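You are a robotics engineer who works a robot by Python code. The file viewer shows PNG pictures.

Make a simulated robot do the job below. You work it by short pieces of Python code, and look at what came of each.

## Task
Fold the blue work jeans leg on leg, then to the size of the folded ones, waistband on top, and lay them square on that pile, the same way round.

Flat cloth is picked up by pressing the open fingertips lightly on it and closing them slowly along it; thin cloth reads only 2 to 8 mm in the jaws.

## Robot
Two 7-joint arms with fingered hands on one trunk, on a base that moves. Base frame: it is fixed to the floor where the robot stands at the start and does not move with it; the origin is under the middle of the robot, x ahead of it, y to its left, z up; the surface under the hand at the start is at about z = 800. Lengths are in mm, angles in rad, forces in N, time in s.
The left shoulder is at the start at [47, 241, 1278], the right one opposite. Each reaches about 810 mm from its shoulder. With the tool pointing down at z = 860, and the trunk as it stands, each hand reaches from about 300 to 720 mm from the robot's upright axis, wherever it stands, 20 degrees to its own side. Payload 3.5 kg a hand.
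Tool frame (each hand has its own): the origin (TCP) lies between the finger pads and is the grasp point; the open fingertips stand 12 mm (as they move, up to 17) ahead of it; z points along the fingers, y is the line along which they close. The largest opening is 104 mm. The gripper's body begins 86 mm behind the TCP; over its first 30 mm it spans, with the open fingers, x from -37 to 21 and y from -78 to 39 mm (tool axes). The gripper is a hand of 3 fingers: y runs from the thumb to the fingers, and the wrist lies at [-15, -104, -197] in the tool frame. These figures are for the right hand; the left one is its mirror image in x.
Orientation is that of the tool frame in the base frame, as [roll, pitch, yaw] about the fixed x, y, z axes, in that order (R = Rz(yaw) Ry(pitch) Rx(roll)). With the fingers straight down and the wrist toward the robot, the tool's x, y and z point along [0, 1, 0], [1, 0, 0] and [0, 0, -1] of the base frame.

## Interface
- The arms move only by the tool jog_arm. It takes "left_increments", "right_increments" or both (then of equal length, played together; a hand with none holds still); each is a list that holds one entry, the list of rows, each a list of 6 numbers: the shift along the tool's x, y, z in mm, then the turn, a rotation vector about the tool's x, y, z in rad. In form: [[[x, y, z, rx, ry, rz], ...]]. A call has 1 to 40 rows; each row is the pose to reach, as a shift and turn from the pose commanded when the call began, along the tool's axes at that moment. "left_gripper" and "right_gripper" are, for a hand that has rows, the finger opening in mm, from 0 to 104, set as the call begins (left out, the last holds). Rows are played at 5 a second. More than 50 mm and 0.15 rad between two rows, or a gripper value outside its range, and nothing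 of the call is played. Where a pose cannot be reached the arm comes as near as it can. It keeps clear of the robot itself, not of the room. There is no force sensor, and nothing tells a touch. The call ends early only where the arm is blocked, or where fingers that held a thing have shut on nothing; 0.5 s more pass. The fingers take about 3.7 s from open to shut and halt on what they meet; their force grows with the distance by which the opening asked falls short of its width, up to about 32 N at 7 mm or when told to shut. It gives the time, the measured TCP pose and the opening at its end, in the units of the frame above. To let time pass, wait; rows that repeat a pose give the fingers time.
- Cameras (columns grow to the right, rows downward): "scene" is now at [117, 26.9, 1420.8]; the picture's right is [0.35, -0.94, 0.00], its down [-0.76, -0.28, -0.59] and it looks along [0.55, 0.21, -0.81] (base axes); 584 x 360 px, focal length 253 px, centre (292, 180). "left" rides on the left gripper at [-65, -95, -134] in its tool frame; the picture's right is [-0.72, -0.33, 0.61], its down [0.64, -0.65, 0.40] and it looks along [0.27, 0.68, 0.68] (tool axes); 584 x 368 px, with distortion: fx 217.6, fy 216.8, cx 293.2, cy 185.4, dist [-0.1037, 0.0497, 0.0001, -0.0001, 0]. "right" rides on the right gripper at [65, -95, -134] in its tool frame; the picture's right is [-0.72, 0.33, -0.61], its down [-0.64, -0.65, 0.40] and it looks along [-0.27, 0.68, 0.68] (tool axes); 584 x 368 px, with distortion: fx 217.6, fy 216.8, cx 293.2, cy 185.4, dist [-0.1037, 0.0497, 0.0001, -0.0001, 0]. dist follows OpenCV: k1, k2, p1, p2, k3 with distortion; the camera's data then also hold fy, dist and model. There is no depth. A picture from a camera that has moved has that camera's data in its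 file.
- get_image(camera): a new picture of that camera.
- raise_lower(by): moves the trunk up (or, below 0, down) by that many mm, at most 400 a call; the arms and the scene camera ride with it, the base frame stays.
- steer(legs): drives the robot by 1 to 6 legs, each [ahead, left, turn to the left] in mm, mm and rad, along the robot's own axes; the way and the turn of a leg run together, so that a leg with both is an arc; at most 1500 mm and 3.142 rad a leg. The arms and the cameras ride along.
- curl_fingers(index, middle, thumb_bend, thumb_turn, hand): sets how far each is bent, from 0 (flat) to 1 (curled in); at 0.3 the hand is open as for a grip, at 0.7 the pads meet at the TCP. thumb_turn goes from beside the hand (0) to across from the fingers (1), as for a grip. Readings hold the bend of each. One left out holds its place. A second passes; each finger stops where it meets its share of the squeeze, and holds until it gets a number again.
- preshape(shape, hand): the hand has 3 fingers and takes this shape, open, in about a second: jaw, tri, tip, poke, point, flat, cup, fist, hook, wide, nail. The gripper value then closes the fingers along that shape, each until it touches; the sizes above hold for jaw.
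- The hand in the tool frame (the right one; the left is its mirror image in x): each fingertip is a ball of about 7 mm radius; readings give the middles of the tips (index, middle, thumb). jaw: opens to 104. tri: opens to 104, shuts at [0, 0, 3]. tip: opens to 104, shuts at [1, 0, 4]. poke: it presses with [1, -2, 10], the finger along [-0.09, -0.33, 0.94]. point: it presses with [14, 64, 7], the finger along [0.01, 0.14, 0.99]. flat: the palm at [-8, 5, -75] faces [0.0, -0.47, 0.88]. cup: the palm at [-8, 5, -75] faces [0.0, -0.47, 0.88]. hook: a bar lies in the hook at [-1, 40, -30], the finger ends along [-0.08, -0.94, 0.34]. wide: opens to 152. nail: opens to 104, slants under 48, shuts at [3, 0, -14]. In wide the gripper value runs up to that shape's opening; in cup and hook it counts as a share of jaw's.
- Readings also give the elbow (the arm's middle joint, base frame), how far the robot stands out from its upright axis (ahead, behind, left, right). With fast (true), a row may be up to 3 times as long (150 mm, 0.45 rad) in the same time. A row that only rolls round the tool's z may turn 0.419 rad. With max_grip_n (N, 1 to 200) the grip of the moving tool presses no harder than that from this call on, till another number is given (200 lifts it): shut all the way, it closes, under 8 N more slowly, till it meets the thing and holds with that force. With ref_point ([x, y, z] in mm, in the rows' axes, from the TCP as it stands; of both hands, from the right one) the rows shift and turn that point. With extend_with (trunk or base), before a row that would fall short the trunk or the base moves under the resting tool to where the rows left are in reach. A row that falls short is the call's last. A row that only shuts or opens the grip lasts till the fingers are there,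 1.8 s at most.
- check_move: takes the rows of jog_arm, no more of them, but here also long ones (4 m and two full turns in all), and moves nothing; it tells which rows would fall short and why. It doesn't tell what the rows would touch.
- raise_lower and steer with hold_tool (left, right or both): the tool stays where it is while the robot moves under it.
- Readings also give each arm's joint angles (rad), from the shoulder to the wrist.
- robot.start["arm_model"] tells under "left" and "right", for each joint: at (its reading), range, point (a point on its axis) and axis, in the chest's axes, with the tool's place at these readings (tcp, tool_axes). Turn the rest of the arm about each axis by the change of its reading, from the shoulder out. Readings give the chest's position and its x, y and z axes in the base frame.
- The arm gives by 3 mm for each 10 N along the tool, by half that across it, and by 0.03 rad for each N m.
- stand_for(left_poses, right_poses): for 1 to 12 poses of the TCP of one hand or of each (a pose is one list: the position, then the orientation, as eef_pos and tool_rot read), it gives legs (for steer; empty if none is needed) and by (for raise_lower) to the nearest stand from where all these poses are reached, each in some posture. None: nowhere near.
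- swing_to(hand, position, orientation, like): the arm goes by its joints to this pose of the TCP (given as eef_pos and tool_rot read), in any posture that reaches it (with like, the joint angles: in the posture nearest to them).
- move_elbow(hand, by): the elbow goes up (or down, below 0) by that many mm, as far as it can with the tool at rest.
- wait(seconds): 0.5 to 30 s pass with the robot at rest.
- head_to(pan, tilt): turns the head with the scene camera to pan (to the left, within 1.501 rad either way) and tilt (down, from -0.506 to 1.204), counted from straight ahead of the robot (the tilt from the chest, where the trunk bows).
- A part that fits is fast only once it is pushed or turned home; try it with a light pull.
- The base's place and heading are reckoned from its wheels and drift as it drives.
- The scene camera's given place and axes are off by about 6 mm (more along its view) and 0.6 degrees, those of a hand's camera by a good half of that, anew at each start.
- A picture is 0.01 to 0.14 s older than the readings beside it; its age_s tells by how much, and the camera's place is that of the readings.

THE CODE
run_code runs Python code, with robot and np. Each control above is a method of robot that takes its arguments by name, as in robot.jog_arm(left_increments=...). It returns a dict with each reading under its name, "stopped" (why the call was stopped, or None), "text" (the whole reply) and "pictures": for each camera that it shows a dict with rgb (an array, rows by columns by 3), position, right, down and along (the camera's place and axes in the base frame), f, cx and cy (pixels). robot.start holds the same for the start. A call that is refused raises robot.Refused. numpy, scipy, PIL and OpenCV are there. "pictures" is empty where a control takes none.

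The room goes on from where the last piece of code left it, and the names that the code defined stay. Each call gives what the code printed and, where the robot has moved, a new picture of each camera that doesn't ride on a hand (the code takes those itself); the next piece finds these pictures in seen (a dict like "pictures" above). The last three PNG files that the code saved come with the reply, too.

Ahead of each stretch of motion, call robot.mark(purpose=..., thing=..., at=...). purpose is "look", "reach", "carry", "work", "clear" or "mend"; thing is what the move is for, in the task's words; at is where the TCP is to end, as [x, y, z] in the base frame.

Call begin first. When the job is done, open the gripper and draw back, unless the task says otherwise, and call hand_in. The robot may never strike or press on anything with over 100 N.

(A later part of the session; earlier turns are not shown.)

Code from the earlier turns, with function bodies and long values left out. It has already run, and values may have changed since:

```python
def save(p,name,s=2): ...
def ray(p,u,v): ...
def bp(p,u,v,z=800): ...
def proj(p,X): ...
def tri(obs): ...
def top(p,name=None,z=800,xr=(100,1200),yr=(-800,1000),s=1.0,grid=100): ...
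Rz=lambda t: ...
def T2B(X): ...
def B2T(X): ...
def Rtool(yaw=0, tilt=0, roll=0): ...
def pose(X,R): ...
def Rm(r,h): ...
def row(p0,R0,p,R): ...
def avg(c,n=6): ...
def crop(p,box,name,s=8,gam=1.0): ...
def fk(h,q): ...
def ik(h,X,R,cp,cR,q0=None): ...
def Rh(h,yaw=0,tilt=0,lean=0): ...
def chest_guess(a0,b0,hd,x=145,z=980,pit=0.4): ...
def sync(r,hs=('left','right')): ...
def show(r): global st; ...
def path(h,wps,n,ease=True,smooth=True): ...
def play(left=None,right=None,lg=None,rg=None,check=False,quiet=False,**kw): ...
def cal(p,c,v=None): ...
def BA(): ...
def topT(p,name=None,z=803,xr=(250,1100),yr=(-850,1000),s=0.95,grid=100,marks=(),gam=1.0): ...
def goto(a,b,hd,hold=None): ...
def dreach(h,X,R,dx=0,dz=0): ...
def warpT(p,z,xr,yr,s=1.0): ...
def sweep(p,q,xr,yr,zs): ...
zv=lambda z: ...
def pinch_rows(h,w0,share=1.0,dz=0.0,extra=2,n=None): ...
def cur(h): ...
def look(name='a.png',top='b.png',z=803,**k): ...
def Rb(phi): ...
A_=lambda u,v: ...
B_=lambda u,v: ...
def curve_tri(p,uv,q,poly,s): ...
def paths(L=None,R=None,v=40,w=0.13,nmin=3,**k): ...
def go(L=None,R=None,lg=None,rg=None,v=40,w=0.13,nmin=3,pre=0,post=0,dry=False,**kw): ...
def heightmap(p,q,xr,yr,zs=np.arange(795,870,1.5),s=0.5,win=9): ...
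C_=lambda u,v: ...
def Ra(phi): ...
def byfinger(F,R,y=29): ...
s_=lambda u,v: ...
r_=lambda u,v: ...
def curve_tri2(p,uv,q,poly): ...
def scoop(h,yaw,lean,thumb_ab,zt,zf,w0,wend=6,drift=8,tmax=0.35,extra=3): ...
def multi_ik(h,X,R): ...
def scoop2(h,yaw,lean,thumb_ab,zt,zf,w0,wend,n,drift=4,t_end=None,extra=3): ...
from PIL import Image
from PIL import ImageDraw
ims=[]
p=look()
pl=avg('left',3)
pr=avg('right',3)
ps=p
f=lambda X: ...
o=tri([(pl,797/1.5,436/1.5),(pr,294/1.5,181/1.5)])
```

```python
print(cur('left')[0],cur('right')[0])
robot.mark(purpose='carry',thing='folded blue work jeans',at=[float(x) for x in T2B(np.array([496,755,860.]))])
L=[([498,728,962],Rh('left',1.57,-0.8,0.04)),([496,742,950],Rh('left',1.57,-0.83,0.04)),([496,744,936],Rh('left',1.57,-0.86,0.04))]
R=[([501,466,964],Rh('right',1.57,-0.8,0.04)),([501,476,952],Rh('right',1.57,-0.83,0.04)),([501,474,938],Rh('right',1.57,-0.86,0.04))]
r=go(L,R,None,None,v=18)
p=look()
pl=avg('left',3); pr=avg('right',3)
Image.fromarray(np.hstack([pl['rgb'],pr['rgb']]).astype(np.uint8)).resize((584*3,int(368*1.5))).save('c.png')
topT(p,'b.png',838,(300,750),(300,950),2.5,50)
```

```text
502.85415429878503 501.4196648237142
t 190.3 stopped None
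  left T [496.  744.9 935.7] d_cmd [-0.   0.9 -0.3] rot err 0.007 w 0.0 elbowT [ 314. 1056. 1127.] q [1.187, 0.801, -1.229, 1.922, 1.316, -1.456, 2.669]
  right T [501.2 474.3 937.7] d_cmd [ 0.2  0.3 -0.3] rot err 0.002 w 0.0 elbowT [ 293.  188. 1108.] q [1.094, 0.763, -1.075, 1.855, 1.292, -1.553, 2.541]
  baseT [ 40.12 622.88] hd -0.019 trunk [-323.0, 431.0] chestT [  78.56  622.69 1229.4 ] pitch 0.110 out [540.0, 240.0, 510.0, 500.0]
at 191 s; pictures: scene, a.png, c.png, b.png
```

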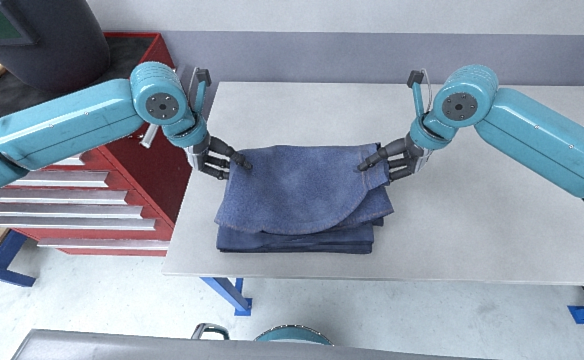

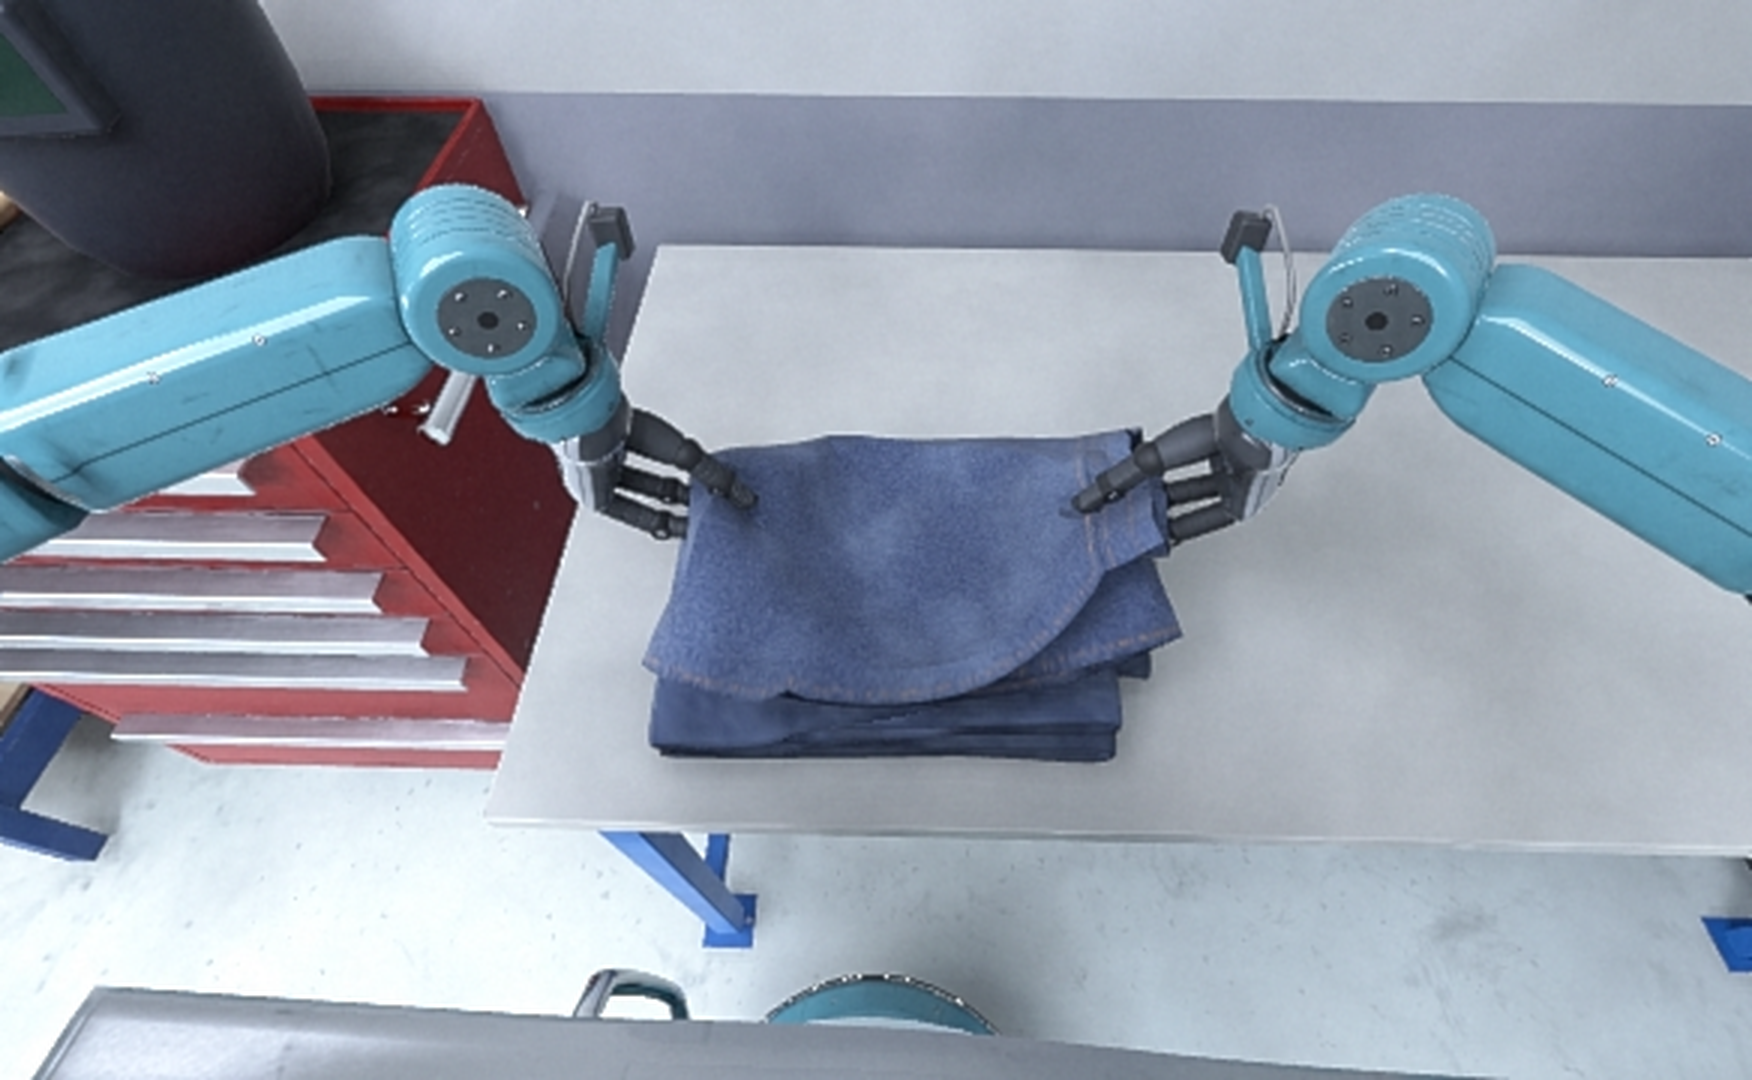

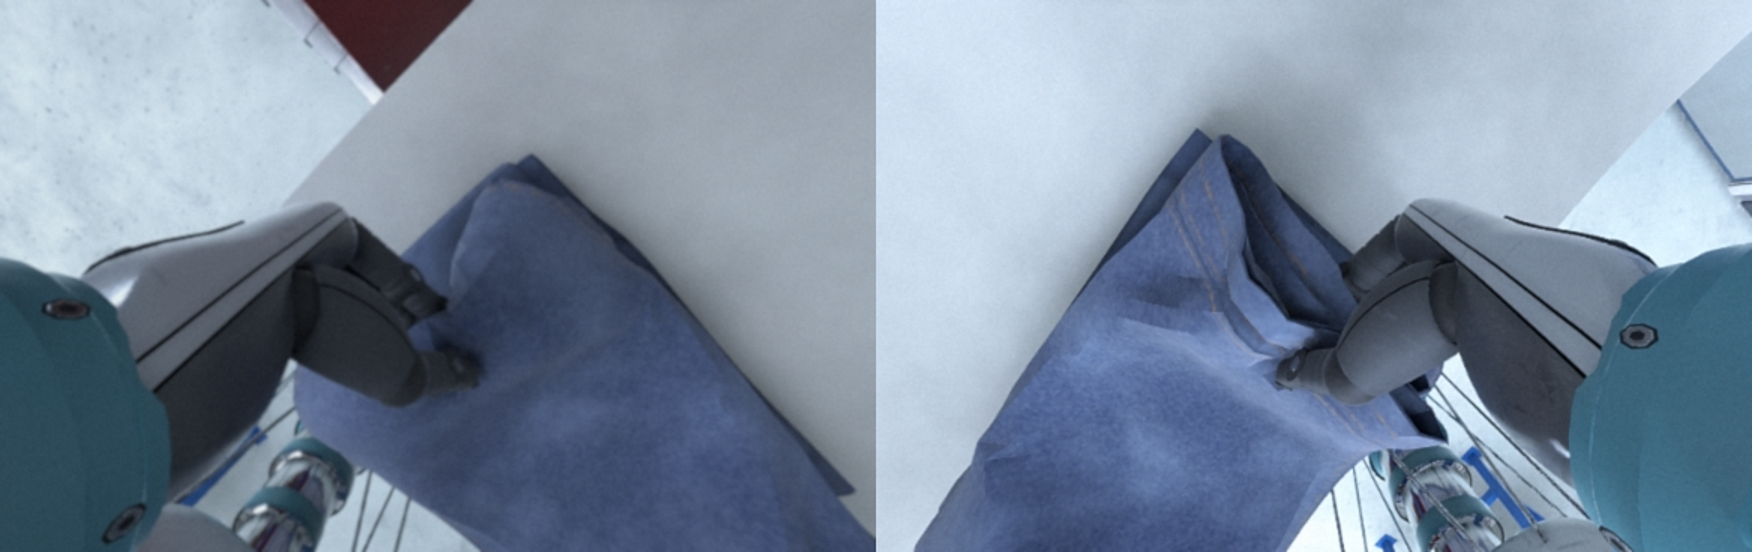

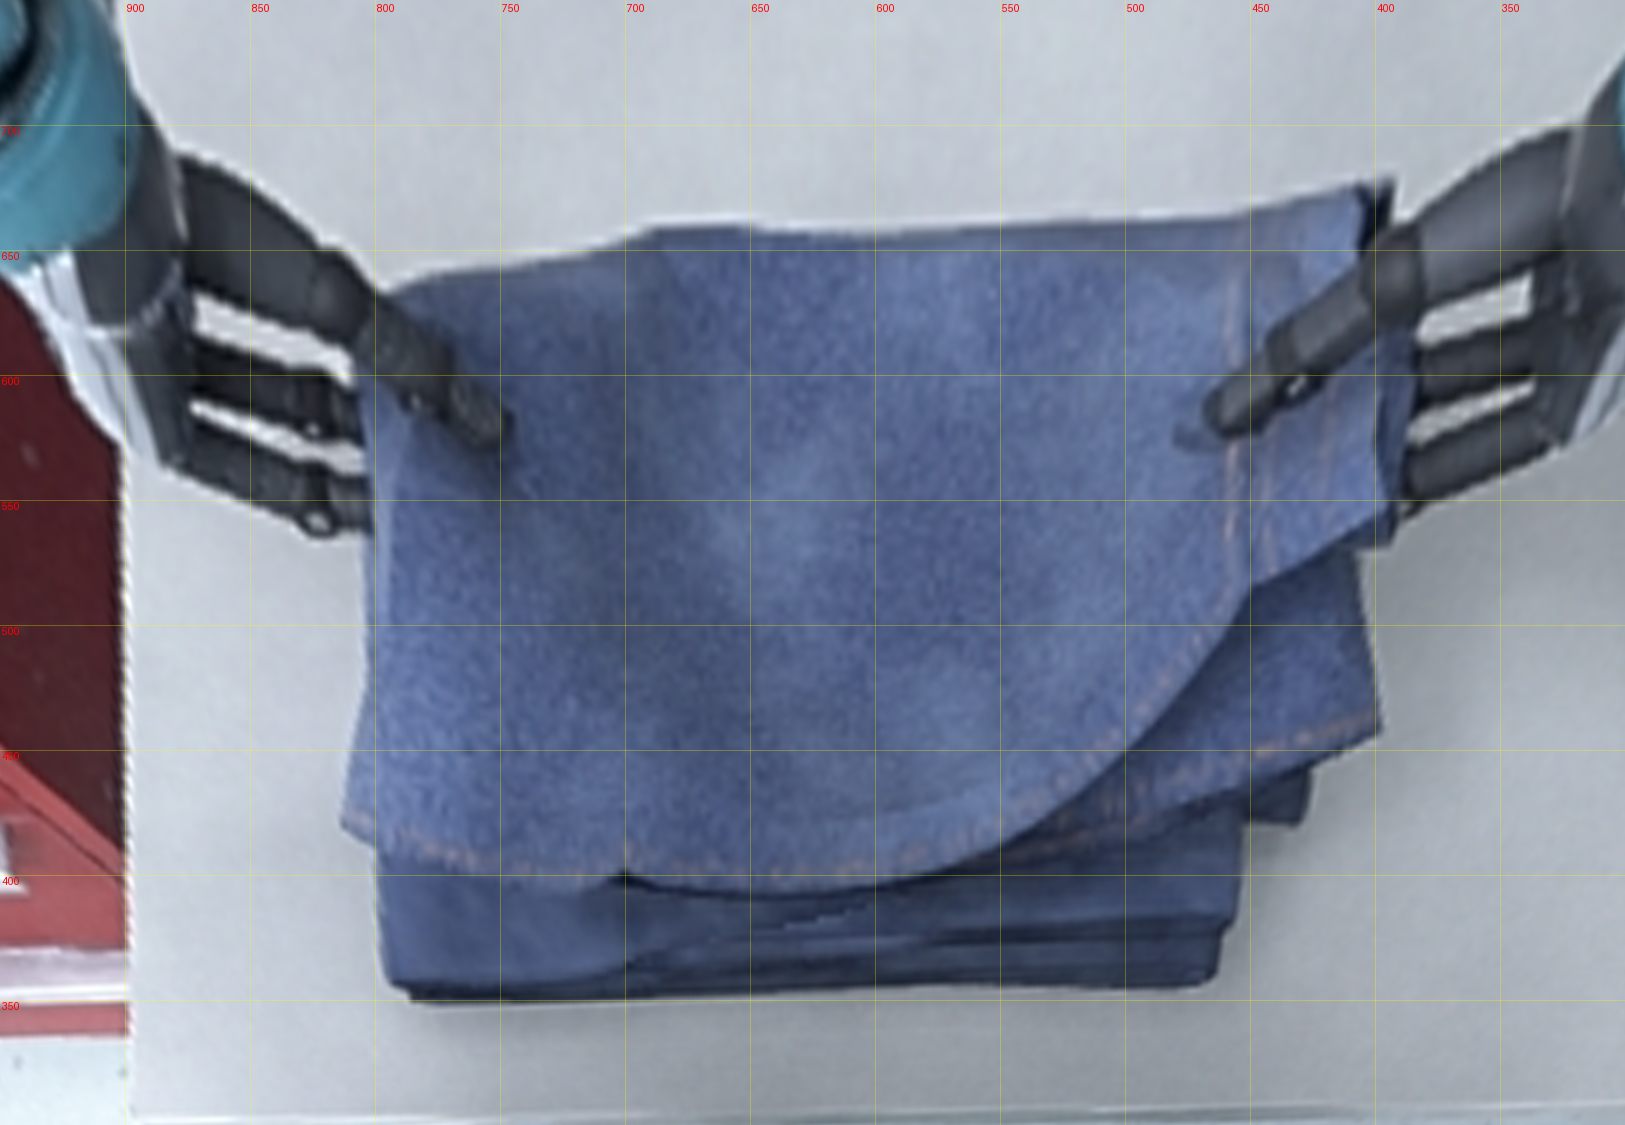

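```python
L=[([493,749,905],Rh('left',1.57,-0.93,0.04)),([493,753,878],Rh('left',1.57,-1.0,0.04)),([493,755,861],Rh('left',1.57,-1.03,0.04))]
R=[([497,469,908],Rh('right',1.57,-0.93,0.04)),([497,465,882],Rh('right',1.57,-1.0,0.04)),([497,463.5,866],Rh('right',1.57,-1.03,0.04))]
r=go(L,R,None,None,v=13)
p=look()
pl=avg('left',3); pr=avg('right',3)
Image.fromarray(np.hstack([pl['rgb'],pr['rgb']]).astype(np.uint8)).resize((584*3,int(368*1.5))).save('c.png')
topT(p,'b.png',850,(300,750),(300,950),2.5,50)
```

```text
t 192.6 stopped None
  left T [493.5 756.4 869.3] d_cmd [0.5 1.4 8.3] rot err 0.003 w 0.0 elbowT [ 279. 1072. 1096.] q [0.981, 0.866, -1.21, 1.805, 1.328, -1.168, 2.445]
  right T [497.9 463.7 873.1] d_cmd [0.9 0.2 7.1] rot err 0.019 w 0.0 elbowT [ 255.  173. 1078.] q [0.883, 0.826, -1.035, 1.744, 1.325, -1.26, 2.313]
  baseT [ 40.12 622.88] hd -0.019 trunk [-323.0, 431.0] chestT [  76.27  622.41 1229.7 ] pitch 0.107 out [540.0, 240.0, 520.0, 520.0]
at 193 s; pictures: scene, a.png, c.png, b.png
```

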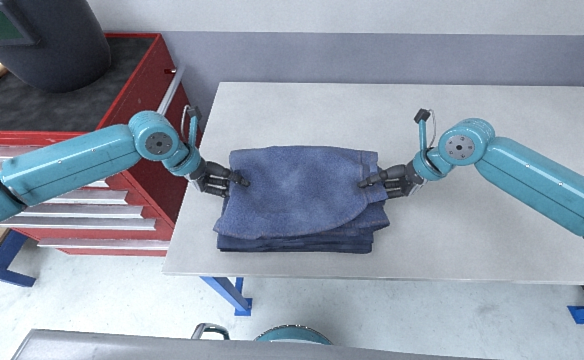

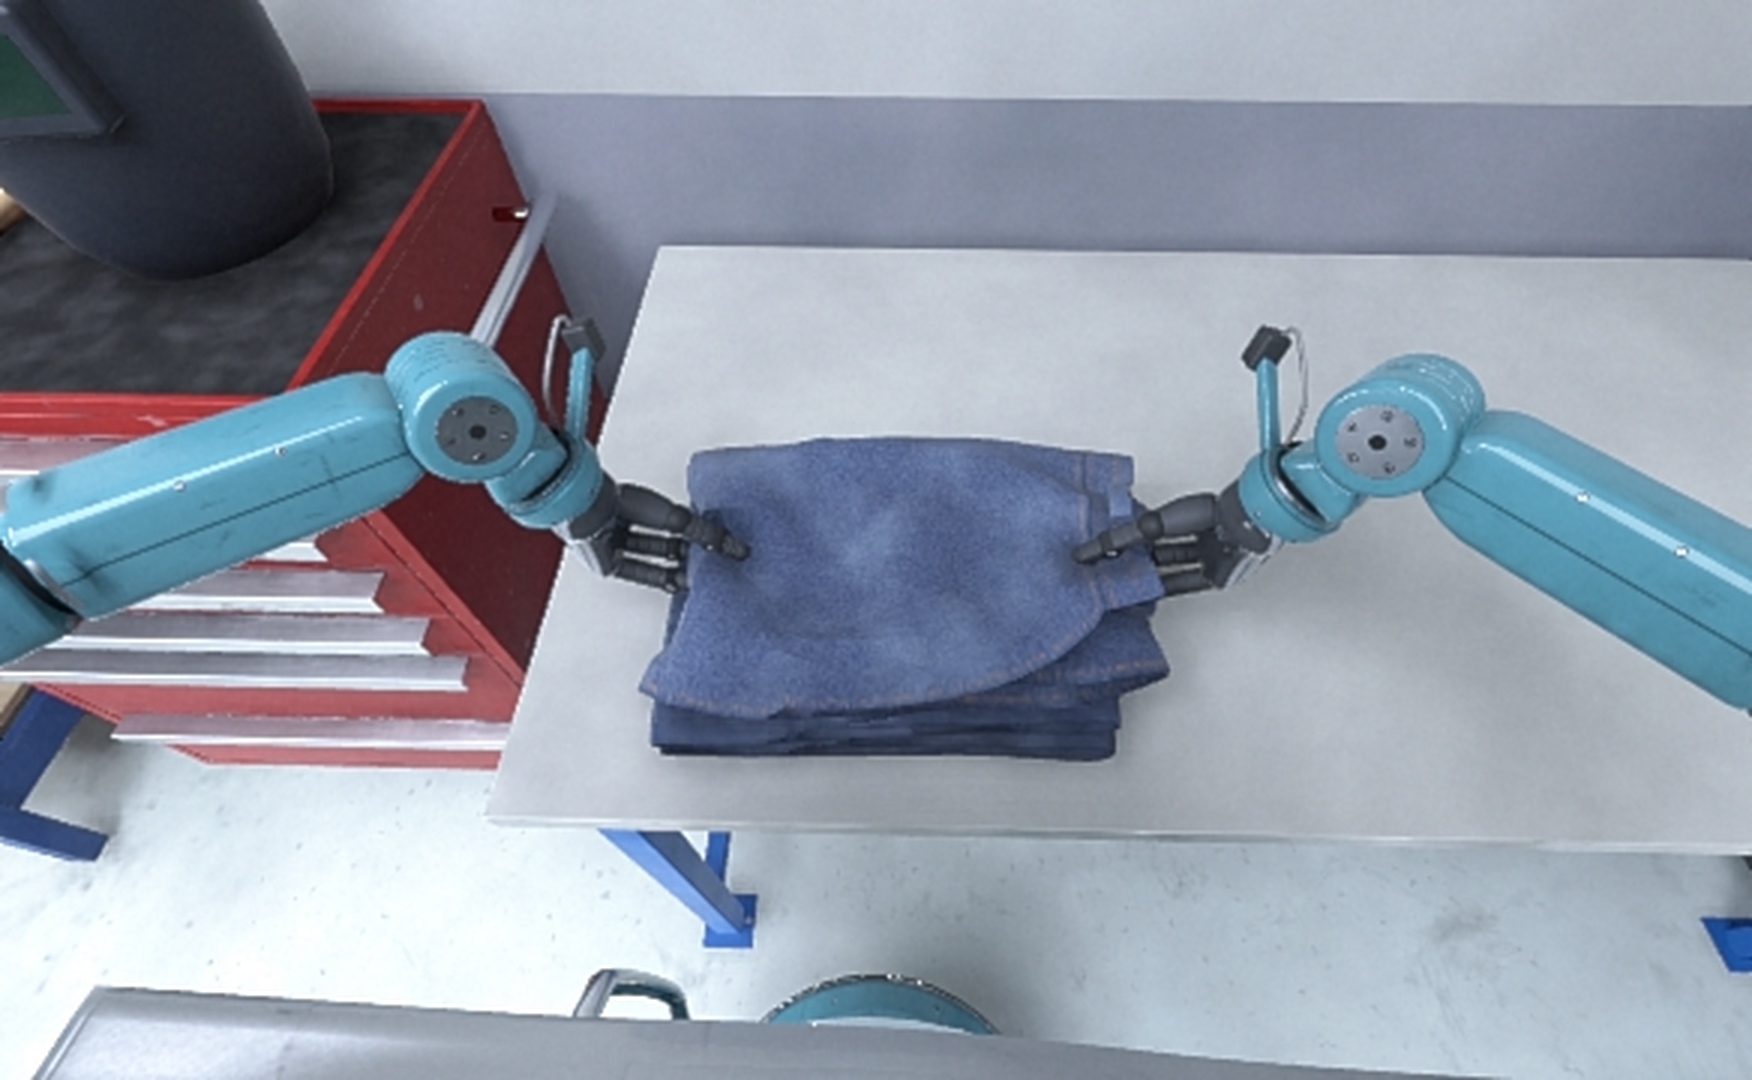

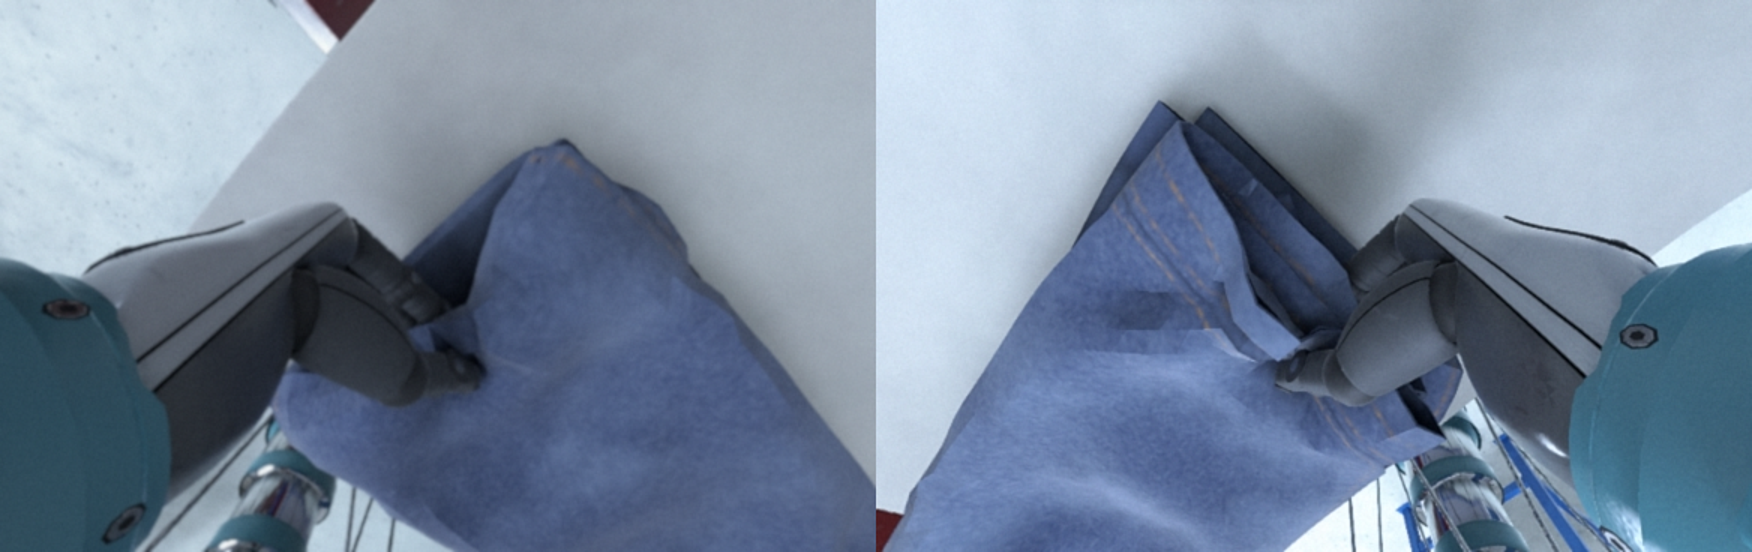

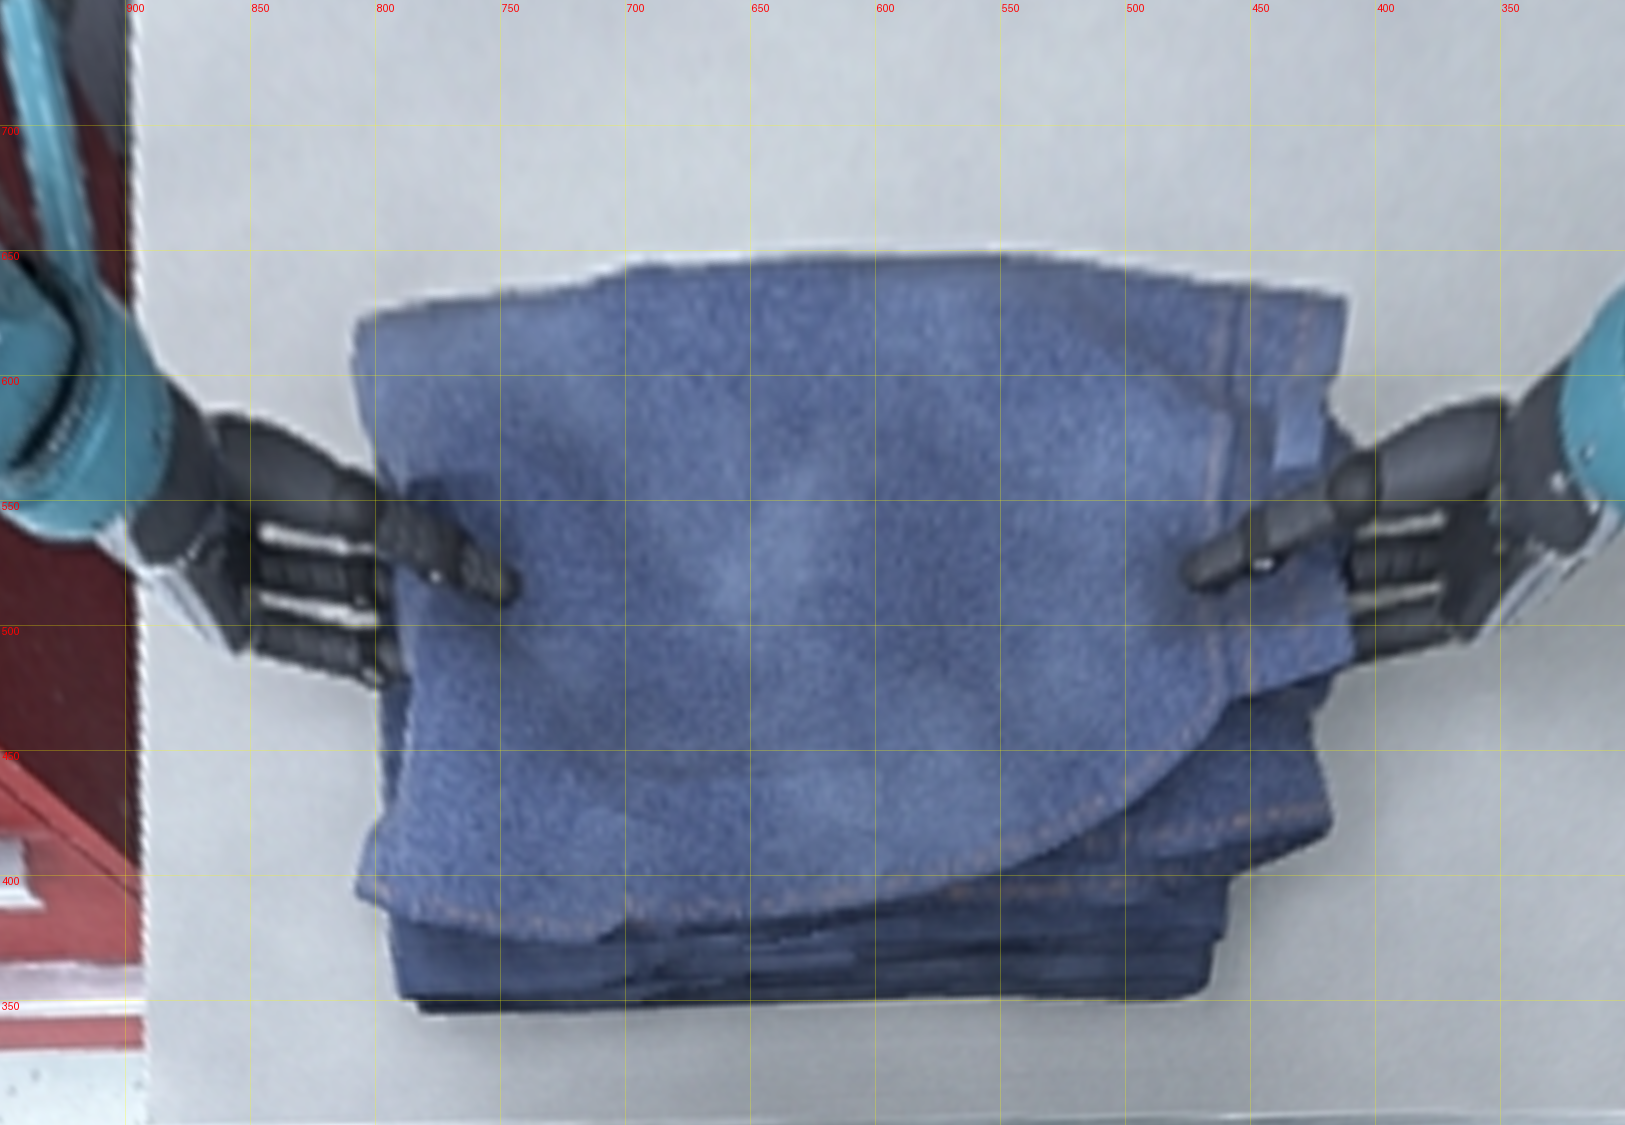

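```python
ps=p
def T3(o):
    X,e=tri(o); return f(X),np.round(np.array(e),1).tolist()
print('far right',T3([(ps,1133/3,457/3),(pr,304/1.5,121/1.5)]))
print('far left',T3([(ps,692/3,455/3),(pl,545/1.5,145/1.5)]))
print('near left',T3([(ps,640/3,688/3),(pl,275/1.5,410/1.5)]))
print('near right',T3([(ps,1168/3,672/3),(pr,582/1.5,365/1.5)]))
print('wb near',T3([(ps,1165/3,596/3),(pr,567/1.5,437/1.5)]))
print('pile far right',f(bp(pr,284/1.5,101/1.5,839)),'lower',f(bp(pr,333/1.5,107/1.5,818)))
def ov(pp,pts,box,name,s):
    im=np.clip((pp['rgb']/255.)**0.7*255,0,255).astype(np.uint8)
    im=Image.fromarray(im).crop(box).resize(((box[2]-box[0])*s,(box[3]-box[1])*s),Image.BICUBIC); d=ImageDraw.Draw(im)
    for P,col in pts:
        q=[]
        for i in range(len(P)):
            A=np.array(P[i],float);B=np.array(P[(i+1)%len(P)],float)
            for t in np.linspace(0,1,12):
                u,v=proj(pp,T2B(A+(B-A)*t)); q.append(((float(u)+.5-box[0])*s,(float(v)+.5-box[1])*s))
        d.line(q,fill=col,width=1)
    im.save(name)
PILE=[(635,424.6),(618,700),(592,799.5),(357,796),(386,456),(440,456),(440,426)]
pts=[([(a,b,838) for a,b in PILE],'yellow'),([(a,b,865) for a,b in PILE],'red')]
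ov(ps,pts,(190,120,440,280),'a.png',7); ov(pl,pts,(150,60,584,368),'b.png',4); ov(pr,pts,(0,40,420,368),'c.png',4)
```

```text
far right (array([611.4, 419.6, 871.4]), [[0.0, 0.0], [-0.1, 0.0]])
far left (array([590.5, 800.3, 880. ]), [[-1.2, 0.9], [6.4, 1.1]])
near left (array([384.6, 794.2, 873.8]), [[2.3, -0.5], [-5.3, -1.4]])
near right (array([413.6, 422.5, 861.4]), [[0.4, 0.1], [-1.0, 0.3]])
wb near (array([441.1, 439. , 921.8]), [[0.1, 0.0], [-0.4, 0.1]])
pile far right [637.  424.1 839. ] lower [622.2 411.4 818. ]
at 193 s; pictures: a.png, b.png, c.png
```

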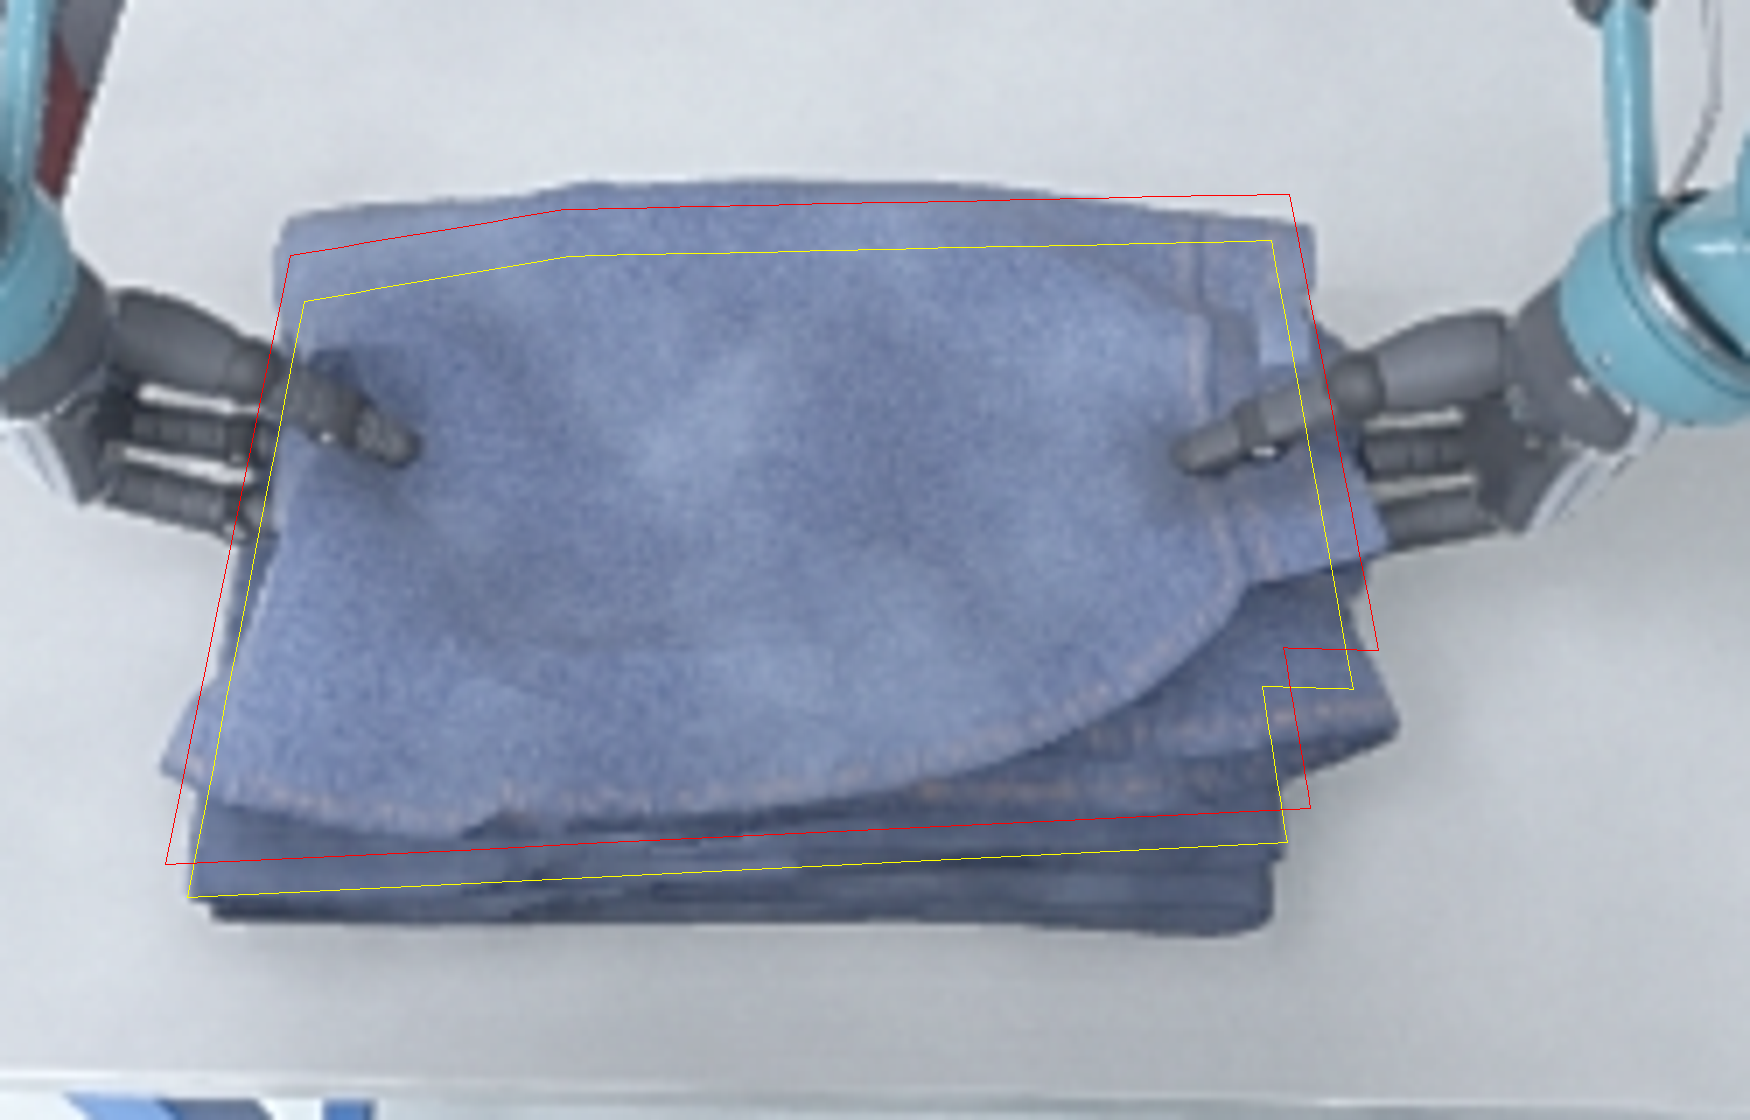

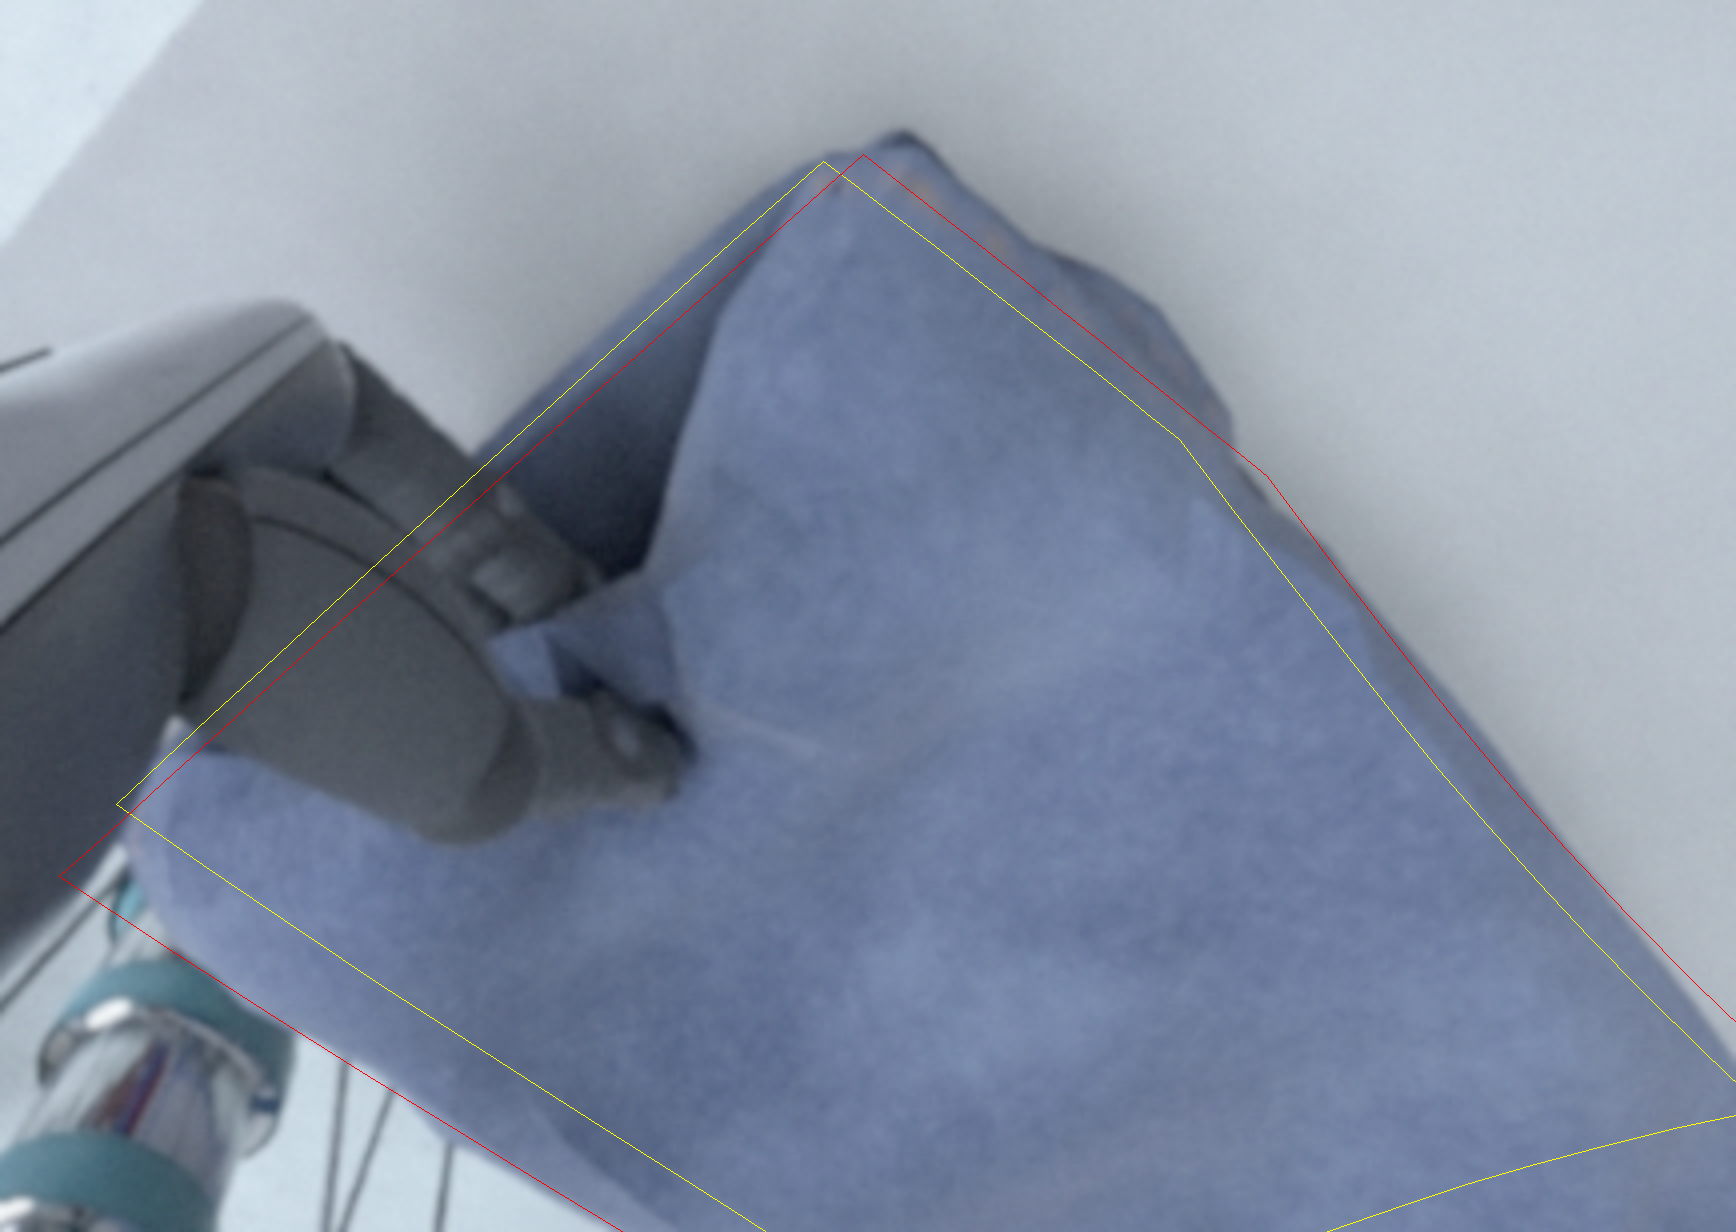

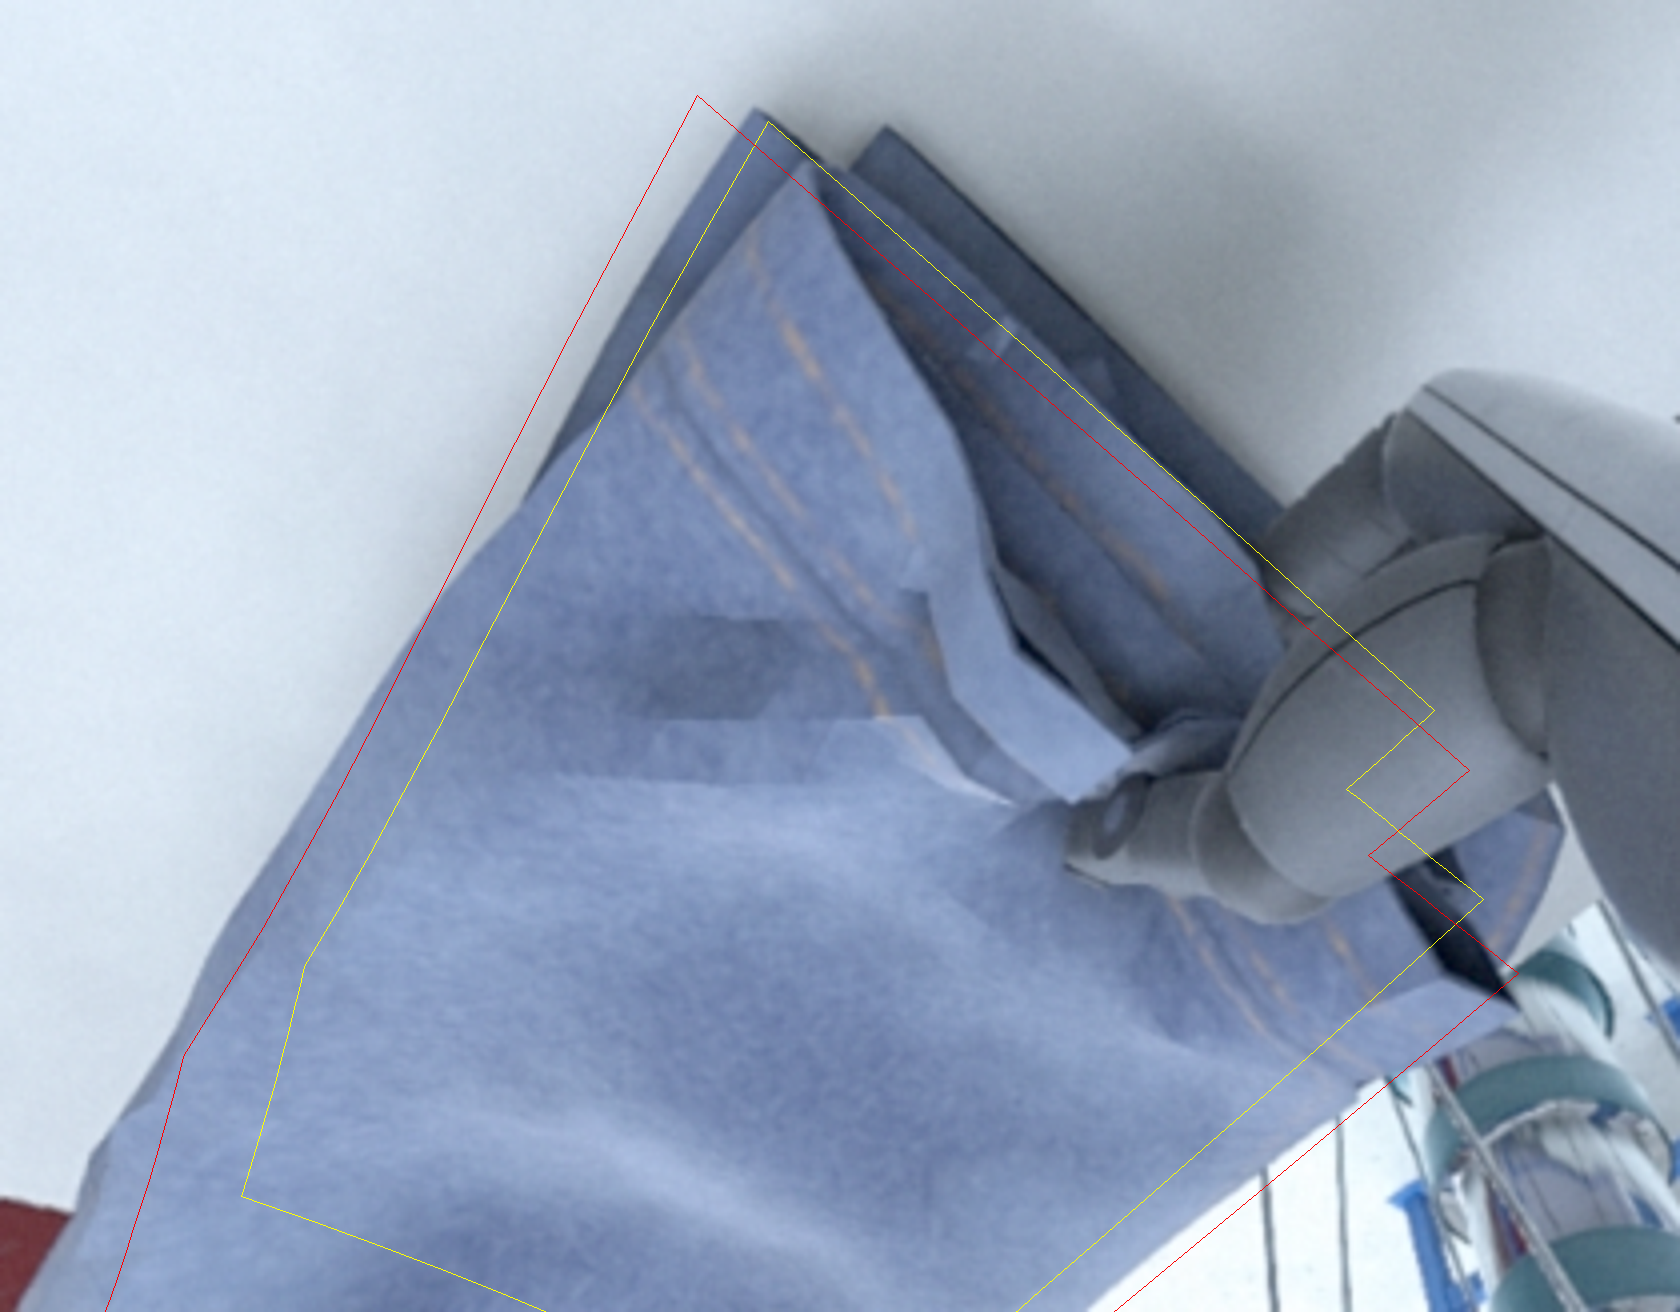

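```python
print('cab corner',f(bp(ps,285/3,395/3,1000)),f(bp(ps,285/3,395/3,950)))
robot.mark(purpose='clear',thing='folded blue work jeans',at=[float(x) for x in T2B(np.array([490,835,915.]))])
prof=[(0,11,-1.03),(1,14,-1.02),(2,17,-1.01),(5,19,-1.0),(11,21,-0.98),(20,22,-0.96),(31,22,-0.94),(43,22,-0.92),(55,22,-0.9),(66,24,-0.88),(75,33,-0.86),(80,52,-0.84)]
L=[([493,755+d,861+h],Rh('left',1.57,t,0.04)) for d,h,t in prof]
R=[([497,463.5-d,865+h],Rh('right',1.57,t,0.04)) for d,h,t in prof]
r=go(L,R,44,44,v=25)
p=look()
pl=avg('left',3); pr=avg('right',3)
Image.fromarray(np.hstack([pl['rgb'],pr['rgb']]).astype(np.uint8)).resize((584*3,int(368*1.5))).save('c.png')
topT(p,'b.png',860,(300,750),(300,950),2.5,50)
```

```text
cab corner [ 533.8 1042.3 1000. ] [ 583.6 1099.   950. ]
t 194.4 stopped None
  left T [492.3 836.1 913.2] d_cmd [-0.7  1.1  0.2] rot err 0.002 w 44.0 elbowT [ 265. 1103. 1140.] q [1.112, 1.025, -1.206, 1.902, 1.361, -1.375, 2.438]
  right T [497.  384.3 917.4] d_cmd [-0.   0.8  0.4] rot err 0.007 w 44.4 elbowT [ 246.  143. 1122.] q [1.012, 0.976, -1.035, 1.829, 1.339, -1.464, 2.321]
  baseT [ 40.12 622.88] hd -0.019 trunk [-323.0, 431.0] chestT [  78.44  622.61 1229.9 ] pitch 0.109 out [540.0, 240.0, 560.0, 550.0]
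at 194 s; pictures: scene, a.png, c.png, b.png
```

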